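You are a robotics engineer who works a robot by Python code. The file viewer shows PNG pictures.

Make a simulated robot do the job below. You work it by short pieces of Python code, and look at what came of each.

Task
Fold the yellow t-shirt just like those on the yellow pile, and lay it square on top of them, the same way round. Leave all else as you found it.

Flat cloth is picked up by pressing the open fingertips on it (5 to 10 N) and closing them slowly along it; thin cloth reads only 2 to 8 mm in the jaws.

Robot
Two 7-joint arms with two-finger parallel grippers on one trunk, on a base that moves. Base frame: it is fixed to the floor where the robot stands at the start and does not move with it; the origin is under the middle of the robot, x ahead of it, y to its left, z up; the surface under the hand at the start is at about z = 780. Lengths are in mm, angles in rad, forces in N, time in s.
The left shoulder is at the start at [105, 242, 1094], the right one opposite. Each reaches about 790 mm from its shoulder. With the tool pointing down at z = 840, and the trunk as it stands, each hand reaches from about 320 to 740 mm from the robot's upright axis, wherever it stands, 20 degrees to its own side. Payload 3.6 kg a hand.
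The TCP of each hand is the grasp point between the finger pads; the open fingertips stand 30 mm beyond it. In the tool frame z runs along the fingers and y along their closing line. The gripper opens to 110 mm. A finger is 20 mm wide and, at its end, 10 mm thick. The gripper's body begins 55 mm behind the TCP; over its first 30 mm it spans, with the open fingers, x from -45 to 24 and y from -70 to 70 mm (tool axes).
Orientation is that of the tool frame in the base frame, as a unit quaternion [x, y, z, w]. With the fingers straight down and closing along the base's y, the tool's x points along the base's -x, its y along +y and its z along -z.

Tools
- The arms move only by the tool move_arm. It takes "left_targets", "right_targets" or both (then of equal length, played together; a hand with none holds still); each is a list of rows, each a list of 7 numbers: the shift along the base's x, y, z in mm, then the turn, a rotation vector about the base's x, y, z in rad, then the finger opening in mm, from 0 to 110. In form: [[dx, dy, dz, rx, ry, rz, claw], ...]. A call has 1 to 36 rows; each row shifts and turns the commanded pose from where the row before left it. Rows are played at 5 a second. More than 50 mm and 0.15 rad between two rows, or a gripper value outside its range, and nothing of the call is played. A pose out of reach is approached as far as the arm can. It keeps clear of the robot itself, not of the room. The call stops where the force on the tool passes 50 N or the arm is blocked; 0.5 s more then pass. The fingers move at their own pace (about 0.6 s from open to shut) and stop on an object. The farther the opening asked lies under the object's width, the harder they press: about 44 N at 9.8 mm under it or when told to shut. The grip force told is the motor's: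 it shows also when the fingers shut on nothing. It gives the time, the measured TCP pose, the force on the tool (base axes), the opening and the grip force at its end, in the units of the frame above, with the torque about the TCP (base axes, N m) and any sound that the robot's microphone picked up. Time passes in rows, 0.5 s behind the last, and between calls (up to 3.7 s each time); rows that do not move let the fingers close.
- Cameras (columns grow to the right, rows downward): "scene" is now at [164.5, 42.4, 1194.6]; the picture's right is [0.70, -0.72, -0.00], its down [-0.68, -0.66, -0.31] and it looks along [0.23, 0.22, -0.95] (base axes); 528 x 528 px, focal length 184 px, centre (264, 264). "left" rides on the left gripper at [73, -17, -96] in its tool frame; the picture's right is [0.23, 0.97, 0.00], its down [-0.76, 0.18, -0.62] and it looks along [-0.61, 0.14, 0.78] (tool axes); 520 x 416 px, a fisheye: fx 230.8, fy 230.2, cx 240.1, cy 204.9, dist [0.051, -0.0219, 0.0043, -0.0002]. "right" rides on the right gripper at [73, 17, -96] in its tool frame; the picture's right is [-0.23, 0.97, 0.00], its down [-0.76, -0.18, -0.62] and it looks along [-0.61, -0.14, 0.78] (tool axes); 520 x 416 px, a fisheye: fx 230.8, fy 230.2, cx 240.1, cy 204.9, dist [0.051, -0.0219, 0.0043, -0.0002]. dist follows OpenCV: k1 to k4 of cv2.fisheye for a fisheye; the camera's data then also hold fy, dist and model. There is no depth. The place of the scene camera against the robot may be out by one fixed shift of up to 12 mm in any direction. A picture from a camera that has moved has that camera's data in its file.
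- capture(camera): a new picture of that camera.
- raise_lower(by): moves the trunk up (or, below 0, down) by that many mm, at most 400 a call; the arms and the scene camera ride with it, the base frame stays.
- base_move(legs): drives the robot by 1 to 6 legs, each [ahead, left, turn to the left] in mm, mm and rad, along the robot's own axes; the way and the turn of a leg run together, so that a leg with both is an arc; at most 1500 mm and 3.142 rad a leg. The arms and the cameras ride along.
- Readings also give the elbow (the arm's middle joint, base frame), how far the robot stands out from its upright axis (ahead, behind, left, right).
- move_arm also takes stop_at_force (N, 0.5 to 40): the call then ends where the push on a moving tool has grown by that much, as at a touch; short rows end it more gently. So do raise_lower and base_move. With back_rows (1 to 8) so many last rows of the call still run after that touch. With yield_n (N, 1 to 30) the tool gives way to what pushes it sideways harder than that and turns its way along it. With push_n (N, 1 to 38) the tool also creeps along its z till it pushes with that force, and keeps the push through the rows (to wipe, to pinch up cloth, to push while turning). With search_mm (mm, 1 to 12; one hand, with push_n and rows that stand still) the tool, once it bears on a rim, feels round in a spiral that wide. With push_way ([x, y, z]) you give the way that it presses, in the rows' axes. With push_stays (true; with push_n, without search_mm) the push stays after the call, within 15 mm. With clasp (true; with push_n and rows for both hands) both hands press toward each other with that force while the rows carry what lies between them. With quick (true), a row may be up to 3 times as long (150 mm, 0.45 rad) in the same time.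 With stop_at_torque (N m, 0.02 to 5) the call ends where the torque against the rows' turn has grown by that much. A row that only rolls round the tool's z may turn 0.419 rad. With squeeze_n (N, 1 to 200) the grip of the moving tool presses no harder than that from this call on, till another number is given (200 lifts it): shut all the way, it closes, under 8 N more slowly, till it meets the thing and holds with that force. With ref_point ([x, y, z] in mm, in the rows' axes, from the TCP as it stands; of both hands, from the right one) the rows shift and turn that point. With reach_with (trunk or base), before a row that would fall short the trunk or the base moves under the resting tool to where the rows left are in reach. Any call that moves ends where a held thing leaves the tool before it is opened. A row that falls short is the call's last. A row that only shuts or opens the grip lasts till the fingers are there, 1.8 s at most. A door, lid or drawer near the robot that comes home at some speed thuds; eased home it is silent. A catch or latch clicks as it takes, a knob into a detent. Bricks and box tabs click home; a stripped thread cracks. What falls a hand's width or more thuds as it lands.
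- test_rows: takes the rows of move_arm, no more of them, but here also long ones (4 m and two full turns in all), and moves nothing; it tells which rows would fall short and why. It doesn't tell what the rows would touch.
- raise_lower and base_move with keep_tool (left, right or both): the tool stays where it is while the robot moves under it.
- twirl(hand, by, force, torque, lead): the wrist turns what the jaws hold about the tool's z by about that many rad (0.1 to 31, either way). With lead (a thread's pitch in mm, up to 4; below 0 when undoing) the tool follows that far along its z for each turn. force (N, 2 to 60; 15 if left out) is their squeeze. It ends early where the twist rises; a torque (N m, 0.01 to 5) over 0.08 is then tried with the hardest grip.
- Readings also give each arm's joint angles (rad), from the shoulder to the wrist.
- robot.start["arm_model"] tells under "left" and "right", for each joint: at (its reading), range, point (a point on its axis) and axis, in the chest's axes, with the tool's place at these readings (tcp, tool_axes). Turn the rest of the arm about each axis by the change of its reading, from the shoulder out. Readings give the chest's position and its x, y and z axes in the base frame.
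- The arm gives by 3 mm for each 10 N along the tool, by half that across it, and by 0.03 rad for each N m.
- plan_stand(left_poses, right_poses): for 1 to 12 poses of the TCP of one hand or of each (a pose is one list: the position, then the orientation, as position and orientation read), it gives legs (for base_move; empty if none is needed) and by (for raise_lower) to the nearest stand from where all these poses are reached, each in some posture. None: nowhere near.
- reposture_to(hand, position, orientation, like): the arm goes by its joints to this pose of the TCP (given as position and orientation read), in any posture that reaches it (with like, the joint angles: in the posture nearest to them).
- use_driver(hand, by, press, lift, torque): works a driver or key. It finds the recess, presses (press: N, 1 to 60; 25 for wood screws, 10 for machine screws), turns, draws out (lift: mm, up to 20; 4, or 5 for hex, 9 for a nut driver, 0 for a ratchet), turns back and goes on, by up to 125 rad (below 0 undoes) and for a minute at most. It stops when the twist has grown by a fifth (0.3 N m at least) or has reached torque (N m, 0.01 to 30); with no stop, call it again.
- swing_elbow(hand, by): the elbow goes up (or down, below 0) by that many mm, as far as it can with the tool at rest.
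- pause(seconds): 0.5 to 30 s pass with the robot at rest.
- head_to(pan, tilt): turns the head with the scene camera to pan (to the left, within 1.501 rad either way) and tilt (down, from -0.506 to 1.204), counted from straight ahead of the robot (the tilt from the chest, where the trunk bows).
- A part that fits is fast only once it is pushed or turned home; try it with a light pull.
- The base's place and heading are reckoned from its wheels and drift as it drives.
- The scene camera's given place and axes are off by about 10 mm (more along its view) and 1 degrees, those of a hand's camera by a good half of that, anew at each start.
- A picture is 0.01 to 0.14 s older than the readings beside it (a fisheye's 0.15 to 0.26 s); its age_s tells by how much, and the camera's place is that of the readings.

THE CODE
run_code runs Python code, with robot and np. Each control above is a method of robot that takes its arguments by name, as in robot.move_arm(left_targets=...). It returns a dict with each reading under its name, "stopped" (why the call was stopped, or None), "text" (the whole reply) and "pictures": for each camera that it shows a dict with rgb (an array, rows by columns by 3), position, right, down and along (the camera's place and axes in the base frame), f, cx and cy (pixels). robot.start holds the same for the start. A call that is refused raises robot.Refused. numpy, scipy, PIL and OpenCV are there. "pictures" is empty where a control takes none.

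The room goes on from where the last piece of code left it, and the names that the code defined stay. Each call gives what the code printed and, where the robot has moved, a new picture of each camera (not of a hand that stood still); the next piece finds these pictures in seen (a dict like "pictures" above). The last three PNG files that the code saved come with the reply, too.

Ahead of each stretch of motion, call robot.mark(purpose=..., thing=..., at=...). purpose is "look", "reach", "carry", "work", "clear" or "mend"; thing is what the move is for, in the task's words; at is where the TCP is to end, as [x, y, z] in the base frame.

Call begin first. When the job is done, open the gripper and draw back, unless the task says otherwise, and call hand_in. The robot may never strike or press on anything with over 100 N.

Request:
begin()

```text
The code runs in /workdir/runs/start0.
clock: 0.0
left_position: [444.3, 360.3, 945.3]
left_orientation: [-0.002, 1.0, 0.001, 0.003]
left_ft_force: [0.0, 0.0, 0.0]
left_moment: [0.0, 0.0, 0.0]
left_opening: 109.9
left_gripper_force: 0.1
left_joint angles: [-0.265, 2.098, 0.393, 2.058, 2.318, -1.436, 1.077]
left_elbow: [209.0, 506.0, 1226.0]
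right_position: [345.1, -45.1, 1016.6]
right_orientation: [-0.004, 1.0, -0.001, -0.001]
right_ft_force: [0.0, 0.0, 0.0]
right_moment: [0.0, 0.0, 0.0]
right_opening: 109.9
right_gripper_force: 0.0
right_joint angles: [2.014, 0.361, -1.347, 2.18, -1.96, 2.1, -2.007]
right_elbow: [399.9, -325.0, 1160.8]
trunk travel left (down, up): [-212.0, 552.0]
robot x, y, heading: [0.7, 0.9, -0.002]
stands out: [500.0, 270.0, 580.0, 390.0]
chest position: [86.3, 0.1, 1098.2]
chest axes: [[0.9711, 0.0, -0.2385], [0.0, 1.0, -0.0001], [0.2385, 0.0001, 0.9711]]
head pan, tilt: [0.771, 1.251]
at 0 s; pictures: scene, right, left
```

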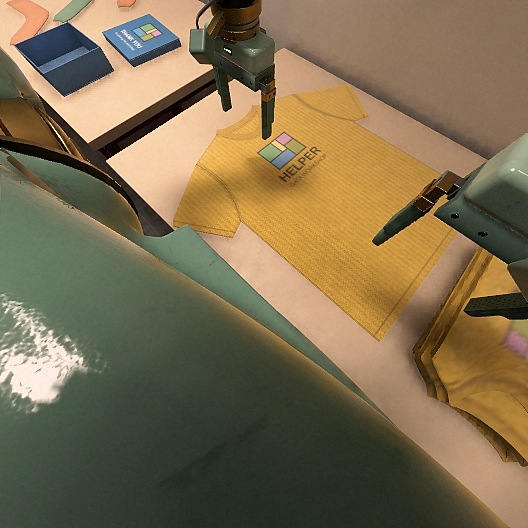

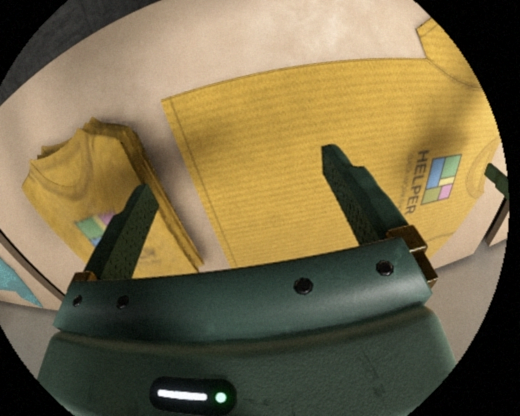

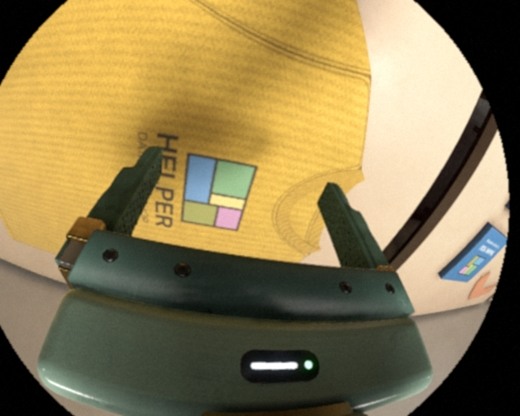

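```python
import numpy as np, cv2, json
from PIL import Image
print(robot.start.keys())
for k,v in robot.start['pictures'].items():
    print(k,{a:(b if a!='rgb' else b.shape) for a,b in v.items()})
print(robot.start['arm_model'])
print([m for m in dir(robot) if not m.startswith('_')])
def save(p,name,s=2):
    im=Image.fromarray(np.asarray(p['rgb']).astype(np.uint8))
    im.resize((int(im.width*s),int(im.height*s)),Image.LANCZOS).save(name)
for k,v in robot.start['pictures'].items(): save(v,k+'0.png')
```

```text
dict_keys(['stopped', 'text', 'clock', 'left_position', 'left_orientation', 'left_ft_force', 'left_moment', 'left_opening', 'left_gripper_force', 'left_joint angles', 'left_elbow', 'right_position', 'right_orientation', 'right_ft_force', 'right_moment', 'right_opening', 'right_gripper_force', 'right_joint angles', 'right_elbow', 'trunk travel left (down, up)', 'robot x, y, heading', 'stands out', 'chest position', 'chest axes', 'head pan, tilt', 'pictures', 'arm_model'])
scene {'position': array([ 164.5,   42.4, 1194.6]), 'right': array([ 6.970e-01, -7.171e-01, -3.000e-04]), 'down': array([-0.6808, -0.6616, -0.3143]), 'along': array([ 0.2252,  0.2193, -0.9493]), 'f': 184.2, 'cx': 264.0, 'cy': 264.0, 'age_s': 0.092, 'rgb': (528, 528, 3)}
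right {'position': array([ 272.1,  -29.5, 1112.1]), 'right': array([ 0.2179,  0.976 , -0.0014]), 'down': array([ 0.7642, -0.1697,  0.6222]), 'along': array([ 0.6071, -0.1366, -0.7828]), 'f': 230.8, 'cx': 240.1, 'cy': 204.9, 'fy': 230.2, 'dist': array([ 0.051 , -0.0219,  0.0043, -0.0002]), 'model': 'fisheye', 'age_s': 0.175, 'rgb': (416, 520, 3)}
left {'position': array([ 371.5,  343.3, 1041.1]), 'right': array([-2.313e-01,  9.729e-01,  4.000e-04]), 'down': array([0.7566, 0.1796, 0.6288]), 'along': array([ 0.6117,  0.1458, -0.7775]), 'f': 230.8, 'cx': 240.1, 'cy': 204.9, 'fy': 230.2, 'dist': array([ 0.051 , -0.0219,  0.0043, -0.0002]), 'model': 'fisheye', 'age_s': 0.171, 'rgb': (416, 520, 3)}
{'left': {'at': [-0.26599, 2.09789, 0.39287, 2.05862, 2.31762, -1.43658, 1.07739], 'range': [[-1.15192, 2.96706], [-0.40143, 2.56563], [-2.56563, 2.56563], [0.03491, 2.51327], [-2.86234, 2.86234], [-2.86234, 2.86234], [-3.00197, 3.00197]], 'point': [[19.3, 173.5, 0.2], [19.3, 241.6, 0.2], [31.7, 322.4, 45.6], [89.0, 505.6, 153.9], [179.7, 472.2, 152.8], [336.8, 359.6, 121.5], [350.4, 359.7, 68.2]], 'axis': [[0.0, -1.0, -0.0001], [0.965, 0.0001, -0.2623], [-0.1319, -0.8642, -0.4855], [0.1601, 0.4648, -0.8708], [-0.8024, 0.5751, 0.1595], [-0.8609, -0.4135, 0.2965], [-0.246, -0.0025, 0.9693]], 'slides': [False, False, False, False, False, False, False], 'tcp': [383.6, 360.0, -62.6], 'tool_axes': [[-0.9693, -0.0028, -0.246], [-0.0033, 1.0, 0.0018], [0.246, 0.0025, -0.9693]]}, 'right': {'at': [2.01394, 0.36128, -1.34687, 2.17922, -1.96018, 2.10015, -2.00643], 'range': [[-1.15192, 2.96706], [-0.40143, 2.56563], [-2.56563, 2.56563], [0.03491, 2.51327], [-2.86234, 2.86234], [-2.86234, 2.86234], [-3.00197, 3.00197]], 'point': [[19.3, -173.8, 0.1], [19.3, -241.9, 0.1], [98.4, -275.0, 37.7], [289.2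, -325.6, 135.6], [284.9, -231.2, 156.2], [225.0, -45.1, 167.3], [238.1, -45.1, 113.9]], 'axis': [[0.0, -1.0, -0.0001], [0.4293, 0.0001, -0.9032], [0.8449, -0.3535, 0.4015], [-0.4895, -0.2079, 0.8469], [-0.3057, 0.9504, 0.0566], [-0.6463, 0.3585, -0.6736], [0.238, -0.0008, -0.9713]], 'slides': [False, False, False, False, False, False, False], 'tcp': [270.2, -45.2, -17.3], 'tool_axes': [[-0.9712, -0.0083, -0.238], [-0.0078, 1.0, -0.0028], [0.238, -0.0008, -0.9713]]}}
['Refused', 'start']
at 0 s; pictures: scene0.png, right0.png, left0.png
```

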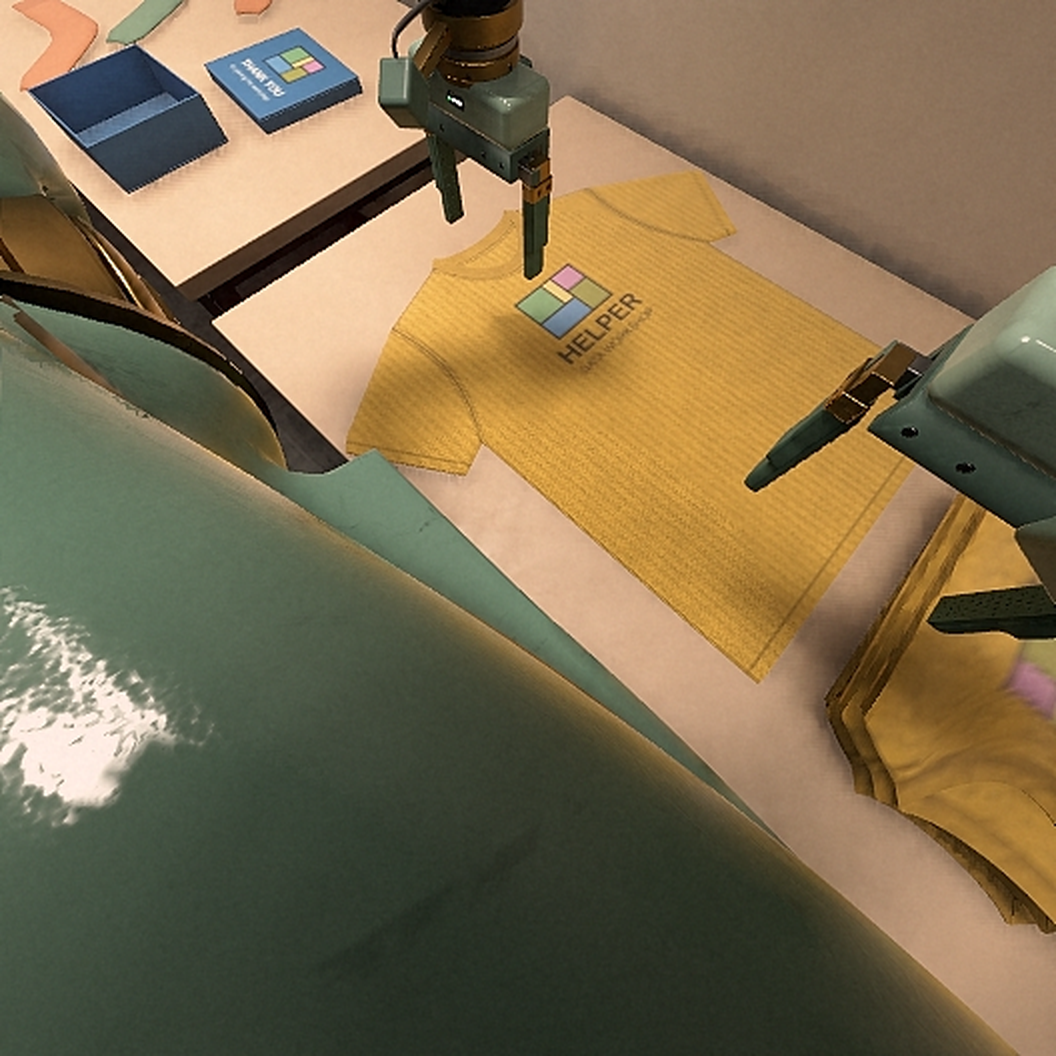

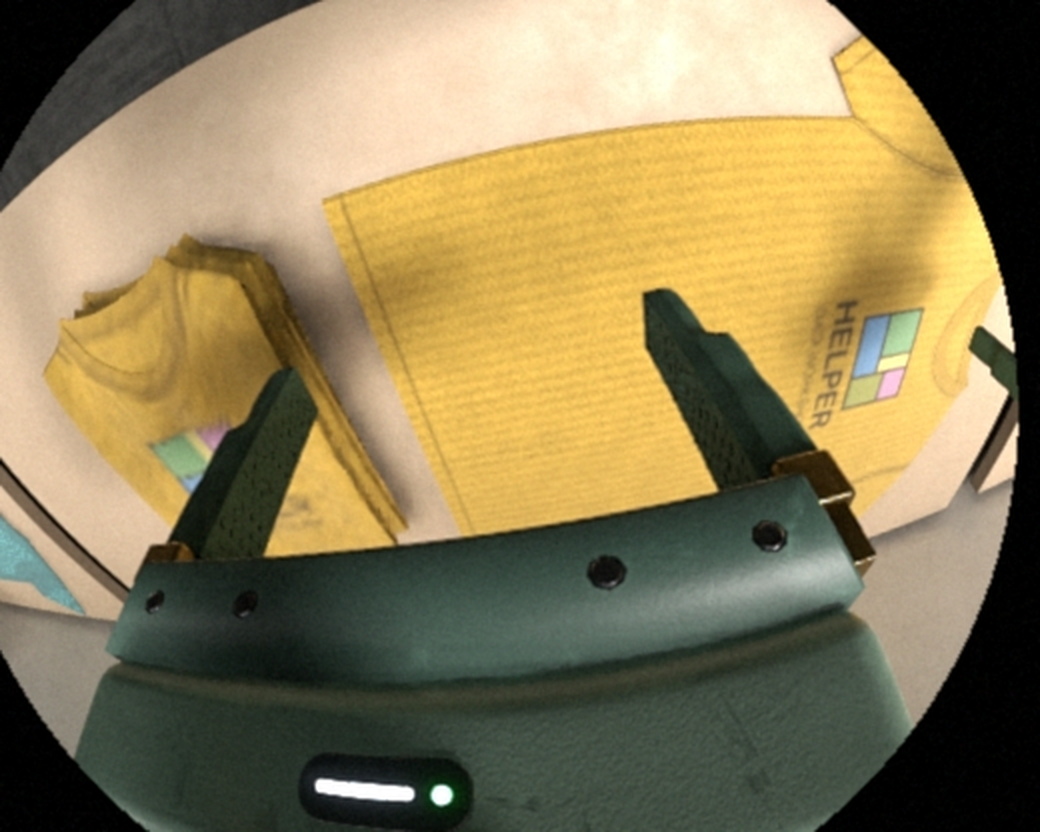

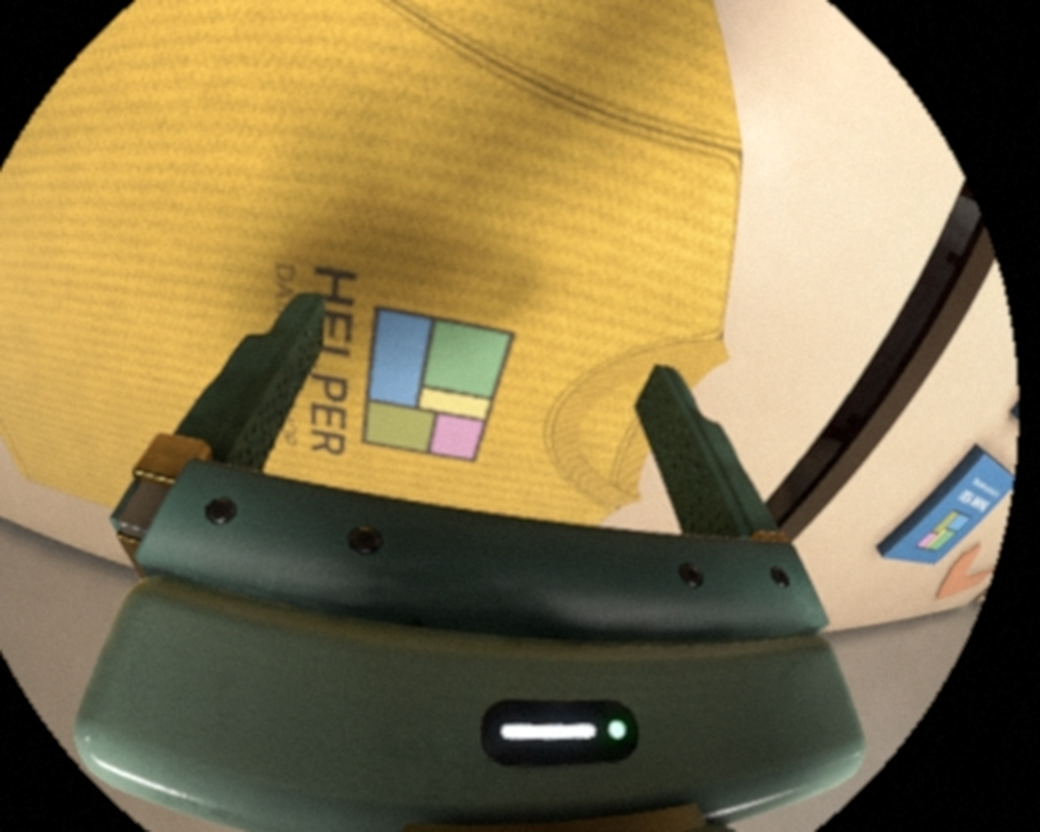

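```python
def proj(p,P):
    P=np.asarray(P,float); d=P-np.array(p['position'])
    x=d@np.array(p['right']); y=d@np.array(p['down']); z=d@np.array(p['along'])
    if p.get('model')=='fisheye':
        r=np.hypot(x,y); th=np.arctan2(r,z); k=p['dist']
        td=th*(1+k[0]*th**2+k[1]*th**4+k[2]*th**6+k[3]*th**8)
        s=td/np.maximum(r,1e-9)
        u=p['cx']+p['f']*x*s; v=p['cy']+p['fy']*y*s
        bad=th>1.35
    else:
        zz=np.maximum(z,1e-6)
        u=p['cx']+p['f']*x/zz; v=p['cy']+p['f']*y/zz; bad=z<=1
    u=np.where(bad,-1e4,u); v=np.where(bad,-1e4,v)
    return np.stack([u,v],-1)
def ray(p,u,v):
    if p.get('model')=='fisheye':
        a=(u-p['cx'])/p['f']; b=(v-p['cy'])/p['fy']; td=np.hypot(a,b); th=td; k=p['dist']
        for i in range(30):
            th=td/(1+k[0]*th**2+k[1]*th**4+k[2]*th**6+k[3]*th**8)
        s=np.sin(th)/max(td,1e-9); c=np.array([a*s,b*s,np.cos(th)])
    else:
        c=np.array([(u-p['cx'])/p['f'],(v-p['cy'])/p['f'],1.0]); c/=np.linalg.norm(c)
    return c[0]*np.array(p['right'])+c[1]*np.array(p['down'])+c[2]*np.array(p['along'])
def hit(p,u,v,z=780):
    d=ray(p,u,v); o=np.array(p['position']); return o+d*(z-o[2])/d[2]
def tri(obs):
    A=np.zeros((3,3)); b=np.zeros(3)
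    for p,u,v in obs:
        d=ray(p,u,v); M=np.eye(3)-np.outer(d,d); A+=M; b+=M@np.array(p['position'])
    X=np.linalg.solve(A,b)
    return X,[float(np.linalg.norm(np.cross(X-np.array(p['position']),ray(p,u,v)))) for p,u,v in obs]
def ortho(p,name=None,z=780,xr=(150,1000),yr=(-650,700),s=1.0,grid=50):
    xs=np.arange(xr[1],xr[0],-1/s); ys=np.arange(yr[1],yr[0],-1/s)
    X,Y=np.meshgrid(xs,ys,indexing='ij')
    uv=proj(p,np.stack([X,Y,np.full_like(X,z)],-1)).astype(np.float32)
    im=cv2.remap(np.asarray(p['rgb']).astype(np.uint8),uv[...,0],uv[...,1],cv2.INTER_CUBIC)
    if grid:
        ov=im.copy()
        for x in range(int(np.ceil(xr[0]/grid))*grid,xr[1],grid):
            r=int((xr[1]-x)*s); cv2.line(ov,(0,r),(im.shape[1],r),(0,255,255) if x%100==0 else (255,255,255),1)
        for y in range(int(np.ceil(yr[0]/grid))*grid,yr[1],grid):
            c=int((yr[1]-y)*s); cv2.line(ov,(c,0),(c,im.shape[0]),(0,255,255) if y%100==0 else (255,255,255),1)
        im=cv2.addWeighted(ov,0.3,im,0.7,0)
        for x in range(int(np.ceil(xr[0]/100))*100,xr[1],100):
            cv2.putText(im,str(x),(2,int((xr[1]-x)*s)-2),0,0.45,(255,0,0),1)
        for y in range(int(np.ceil(yr[0]/100))*100,yr[1],100):
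            cv2.putText(im,str(y),(int((yr[1]-y)*s)+2,12),0,0.45,(255,0,0),1)
    if name: Image.fromarray(im).save(name)
    return im
S=robot.start['pictures']
for k in S: ortho(S[k],'o_'+k+'.png')
```

```text
at 0 s; pictures: o_scene.png, o_right.png, o_left.png
```

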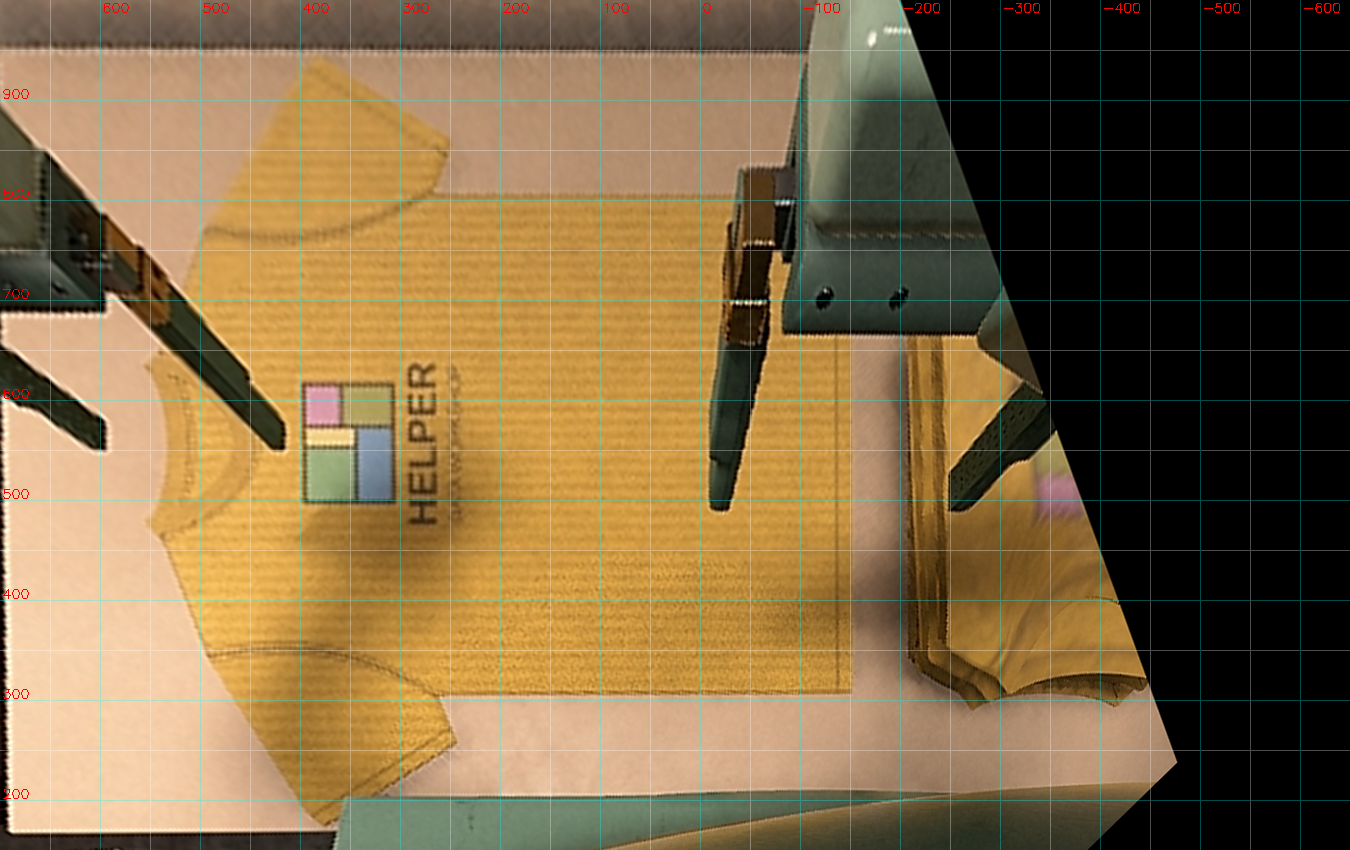

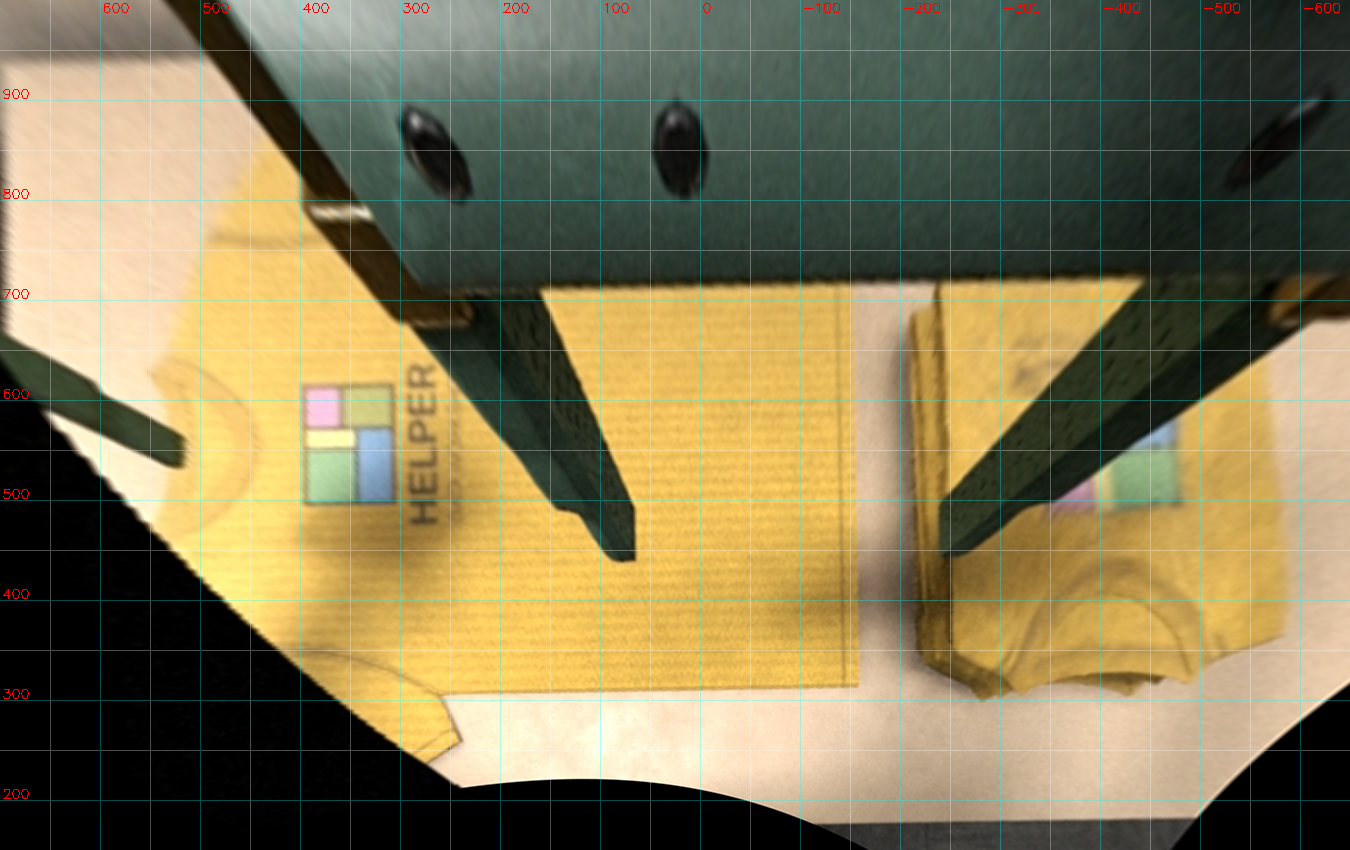

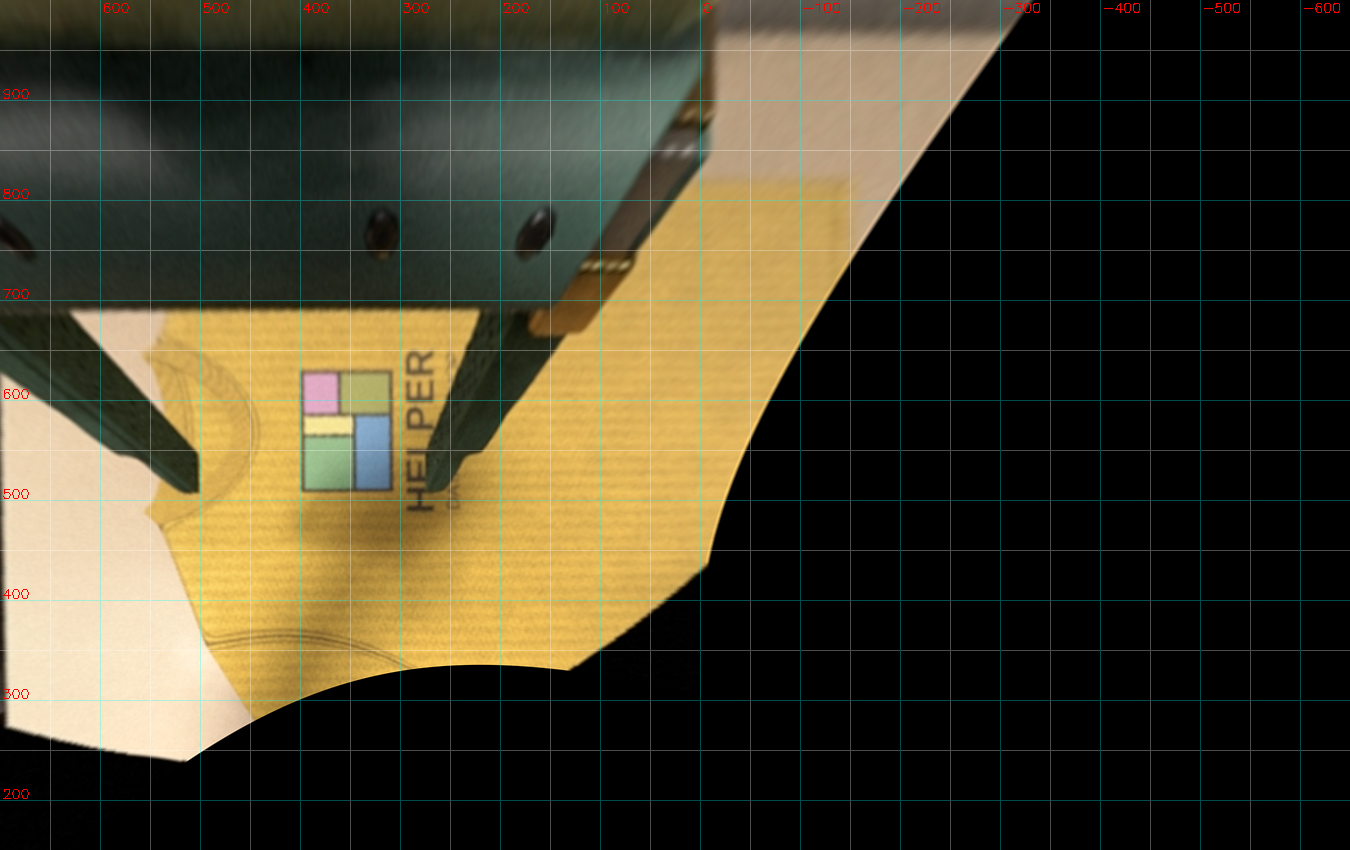

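```python
robot.mark(purpose="look",thing="yellow pile",at=[345,-45,1017])
r=robot.head_to(pan=-0.6,tilt=0.85)
print(r['text'])
p=r['pictures'].get('scene') or robot.capture(camera='scene')['pictures']['scene']
P1=p
save(p,'a.png'); ortho(p,'b.png',yr=(-1000,350))
```

```text
clock: 1.9
left_position: [444.5, 360.1, 945.1]
left_orientation: [-0.002, 1.0, 0.001, 0.003]
left_ft_force: [0.0, -0.1, 0.1]
left_moment: [0.01, 0.0, -0.01]
left_opening: 109.9
left_gripper_force: 0.0
left_joint angles: [-0.267, 2.1, 0.394, 2.058, 2.318, -1.435, 1.077]
left_elbow: [209.9, 506.0, 1227.1]
right_position: [344.9, -44.6, 1016.7]
right_orientation: [-0.004, 1.0, -0.001, -0.001]
right_ft_force: [0.2, 0.0, -0.2]
right_moment: [0.0, 0.03, 0.0]
right_opening: 109.9
right_gripper_force: 0.1
right_joint angles: [2.014, 0.36, -1.347, 2.178, -1.96, 2.1, -2.005]
right_elbow: [399.9, -325.0, 1160.8]
trunk travel left (down, up): [-212.0, 552.0]
robot x, y, heading: [0.7, 0.9, -0.002]
stands out: [500.0, 270.0, 580.0, 390.0]
chest position: [86.3, 0.0, 1098.2]
chest axes: [[0.9711, 0.0, -0.2385], [0.0, 1.0, -0.0001], [0.2385, 0.0001, 0.9711]]
head pan, tilt: [-0.602, 0.85]
at 2 s; pictures: scene, a.png, b.png
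```

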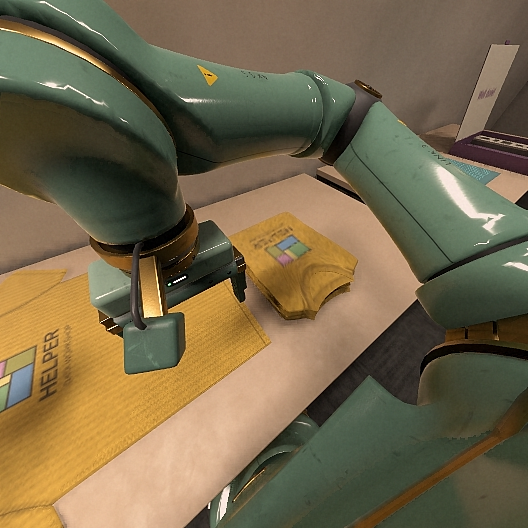

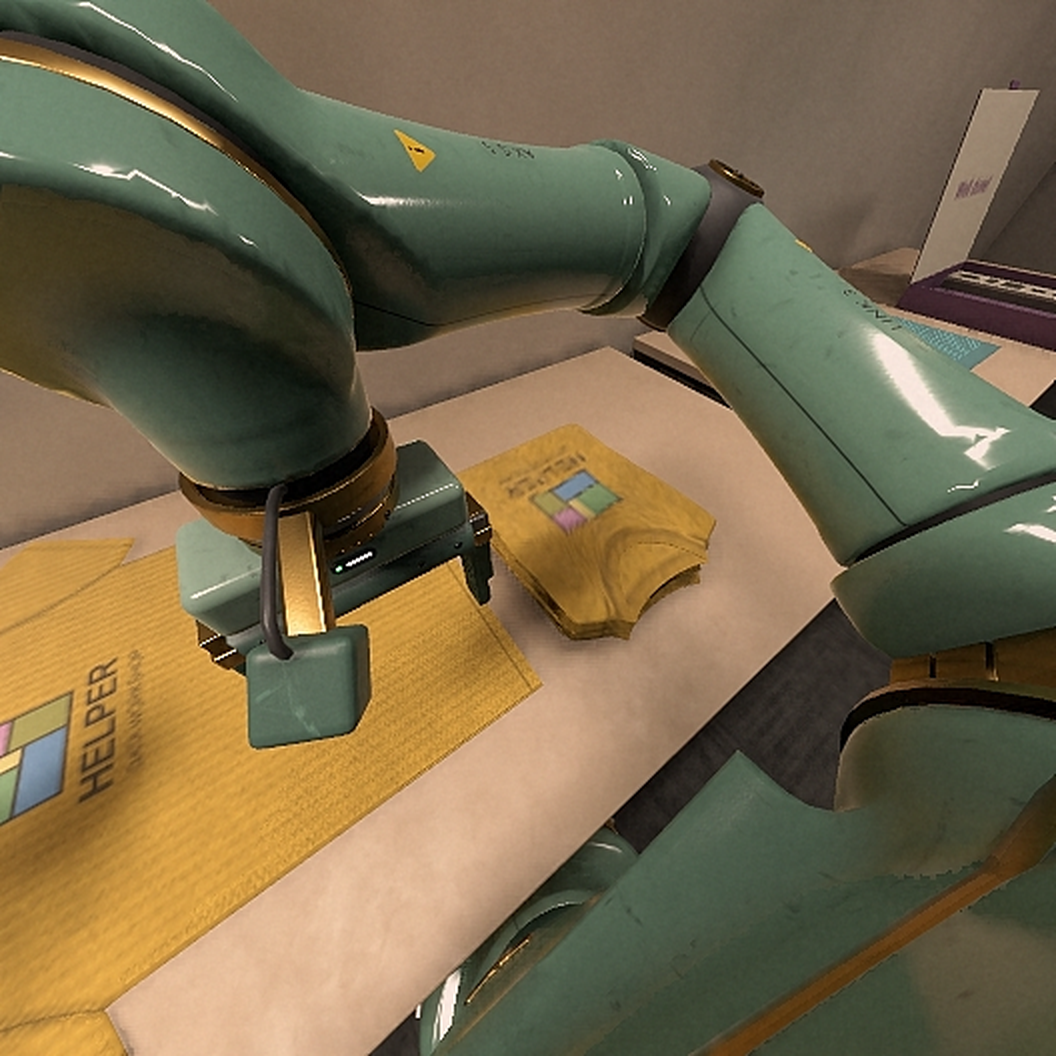

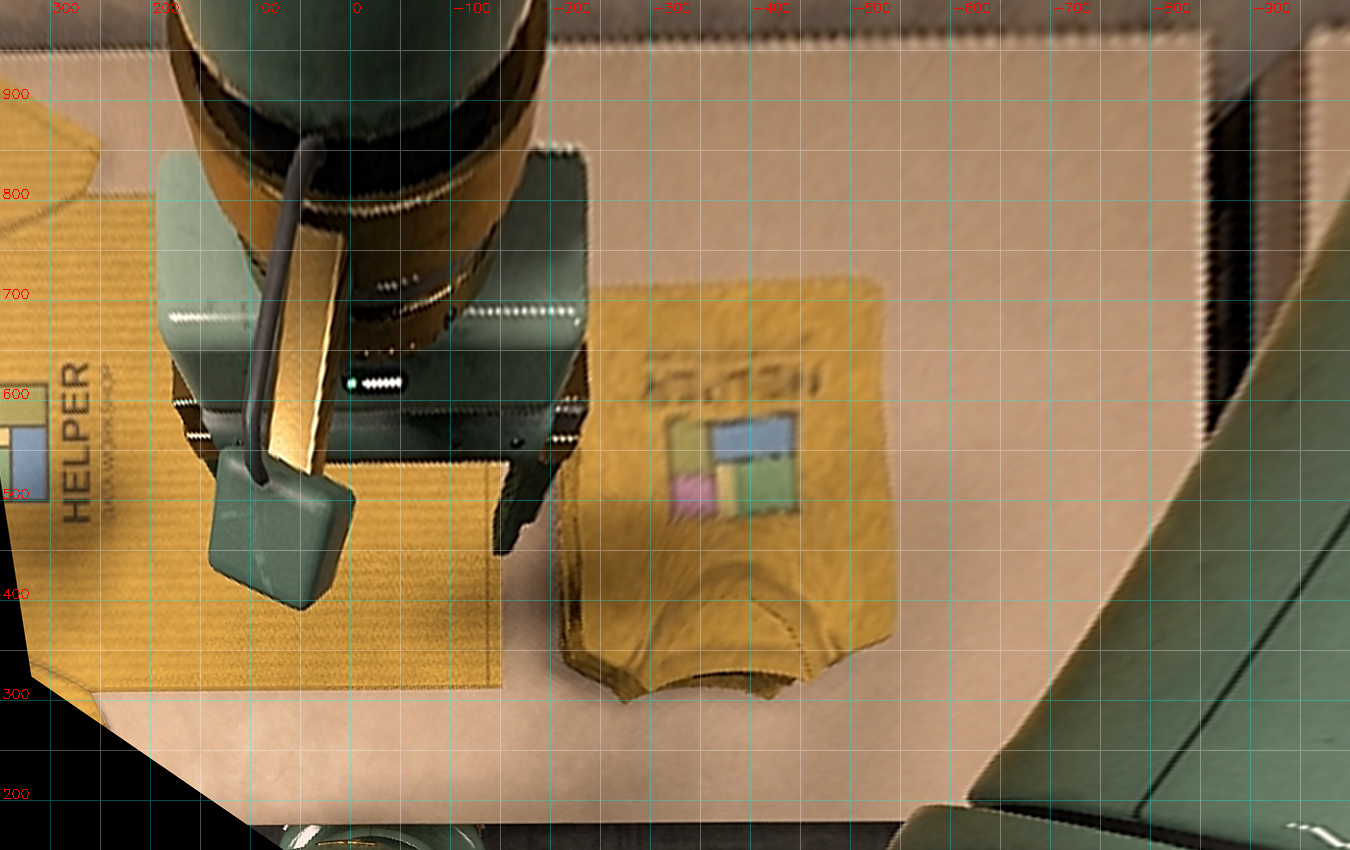

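```python
def cap(c,n=1):
    ps=[robot.capture(camera=c)['pictures'][c] for i in range(n)]
    p=dict(ps[0]); p['rgb']=np.mean([q['rgb'].astype(float) for q in ps],0).astype(np.uint8); return p
def crop(p,box,name,s=5,gamma=1.0):
    a=np.asarray(p['rgb'])[box[1]:box[3],box[0]:box[2]].astype(float)/255
    a=(a**gamma*255).astype(np.uint8)
    Image.fromarray(a).resize((int(a.shape[1]*s),int(a.shape[0]*s)),Image.BICUBIC).save(name)
P1=cap('scene',4); R1=cap('right',4)
crop(P1,(220,195,380,335),'a.png',7,0.8)
crop(R1,(10,100,220,290),'b.png',5,0.8)
crop(S['scene'],(400,235,528,480),'c.png',5,0.7)
```

```text
at 2 s; pictures: a.png, b.png, c.png
```

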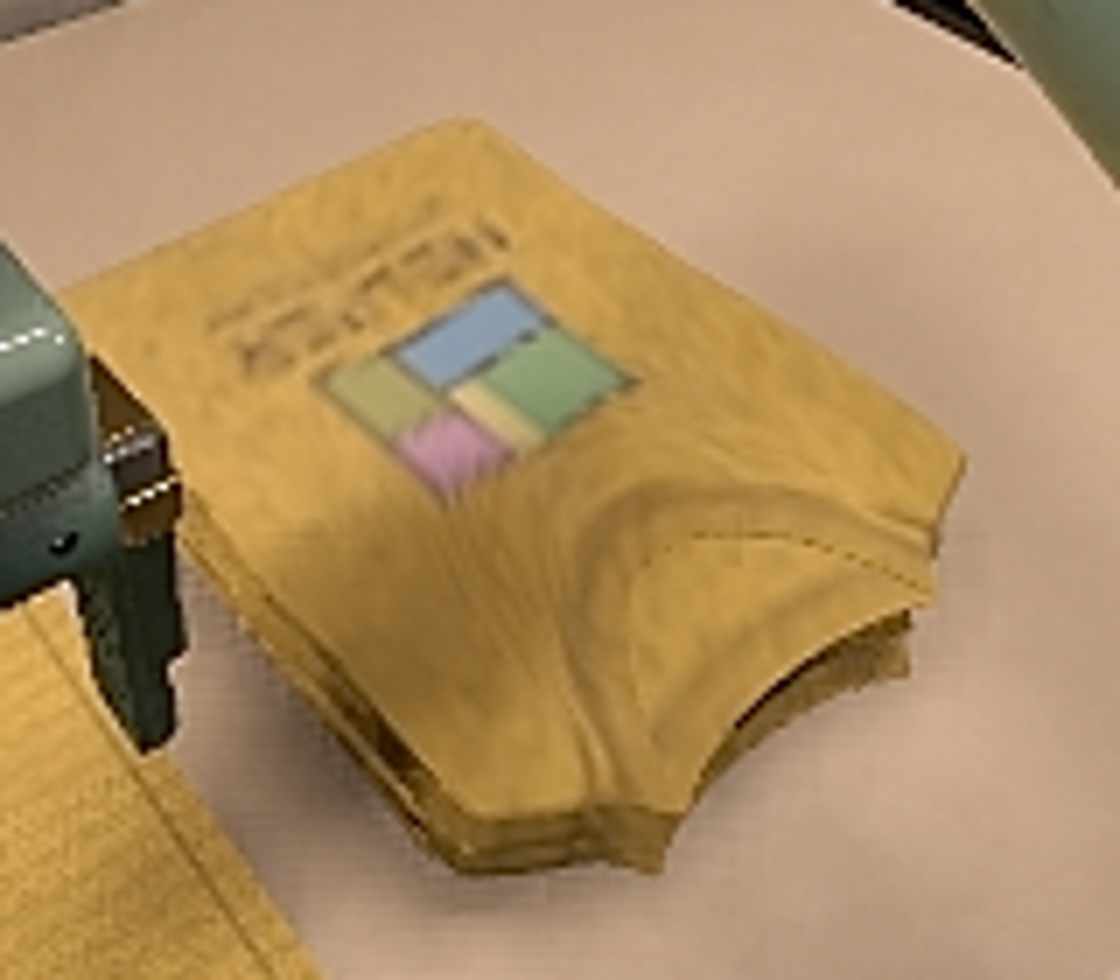

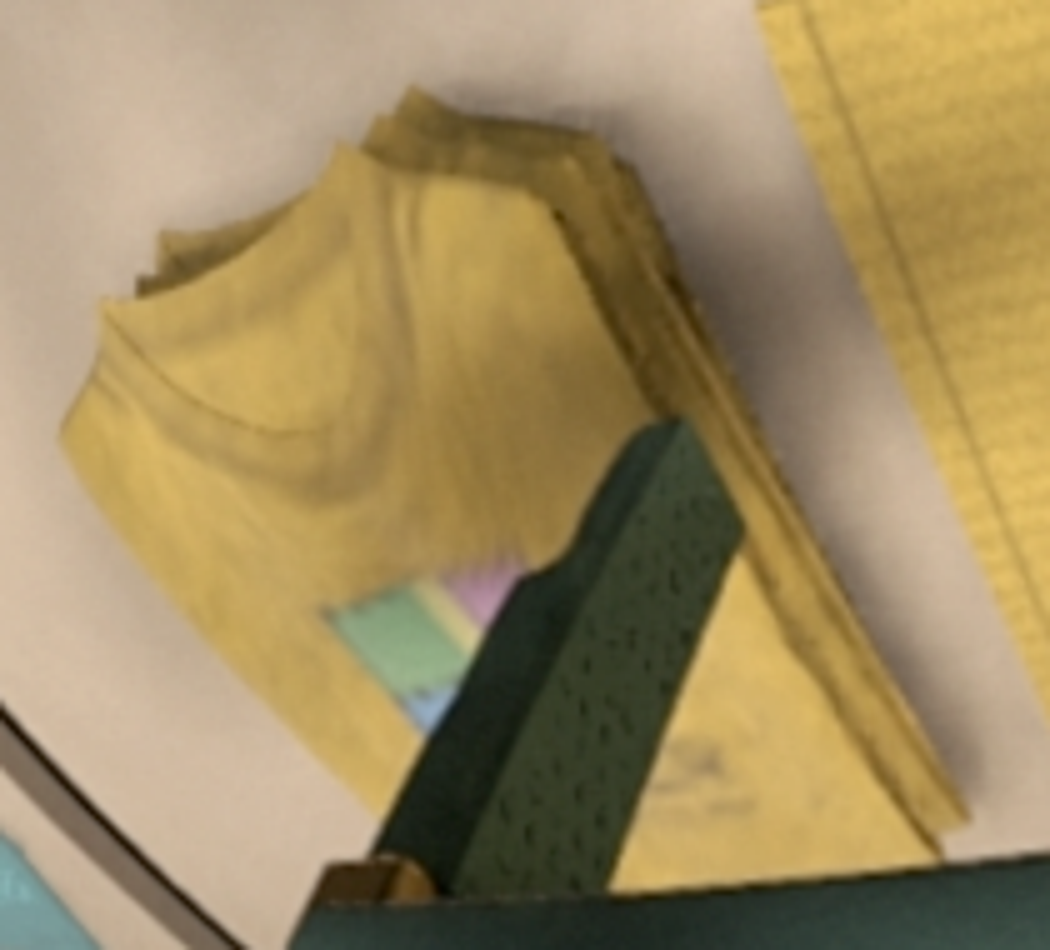

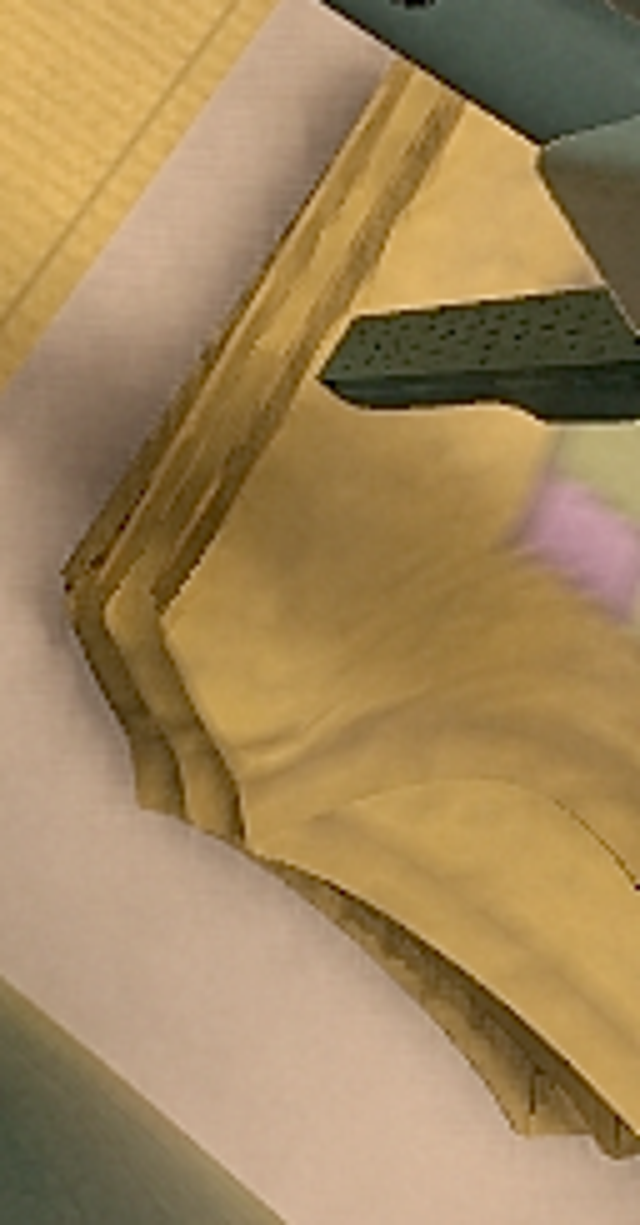

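```python
sc=lambda u,v:(P1,220+u/7-.5,195+v/7-.5); rc=lambda u,v:(R1,10+u/5-.5,100+v/5-.5); s0=lambda u,v:(S['scene'],400+u/5-.5,235+v/5-.5)
print('green',tri([sc(640,382),rc(328,612)]))
print('collarR',tri([sc(935,603),rc(103,300)]))
print('shoulderR',tri([sc(966,458),rc(60,435)]))
print('collarL',tri([sc(680,812),rc(343,143)]), tri([s0(248,850),rc(343,143)]))
print('shoulderL',tri([sc(475,815),rc(548,200)]), tri([s0(165,620),rc(548,200)]))
print('collarL bottom',tri([sc(660,875),rc(415,88)]))
for z in (815,825,835):
    print(z,[hit(*sc(u,v),z).round(0)[:2] for u,v in [(640,382),(510,277),(312,380),(450,502)]])
print([hit(S['scene'],u/2,v/2).round(0)[:2] for u,v in [(516,307),(570,263),(611,296),(559,342)]])
ortho(P1,'a.png',z=822,xr=(250,750),yr=(-600,-100),s=2); ortho(R1,'b.png',z=822,xr=(250,750),yr=(-600,-100),s=2); ortho(S['scene'],'c.png',z=780,xr=(150,1000),yr=(-200,600),s=1.4)
```

```text
green (array([ 457.99821985, -405.24660496,  831.05609655]), [2.665170621121327, 2.66477927643826])
collarR (array([ 307.74484105, -414.62422012,  830.16470877]), [3.0752174941479793, 3.074827111187125])
shoulderR (array([ 344.69122418, -476.62106102,  839.67129618]), [2.680418770210371, 2.680117734492172])
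collarL (array([ 298.49700149, -268.97988119,  836.0404778 ]), [2.5363131201383586, 2.535830400809841]) (array([ 304.70177254, -306.02495053,  789.13456398]), [4.248418065409655, 4.247946152097469])
shoulderL (array([ 336.17399023, -212.33428641,  836.0030142 ]), [2.6277212120306728, 2.627294642017593]) (array([ 346.58697401, -234.12971141,  802.04027274]), [1.8551232661281285, 1.8544844204890731])
collarL bottom (array([ 296.2906996 , -269.96573266,  791.90414582]), [3.0177665183032936, 3.0171999547065163])
815 [array([ 465., -419.]), array([ 556., -418.]), array([ 551., -296.]), array([ 458., -302.])]
825 [array([ 459., -410.]), array([ 547., -409.]), array([ 543., -290.]), array([ 451., -296.])]
835 [array([ 452., -401.]), array([ 539., -400.]), array([ 534., -284.]), array([ 445., -290.])]
[array([497., 391.]), array([620., 394.]), array([612., 304.]), array([494., 301.])]
at 2 s; pictures: a.png, b.png, c.png
```

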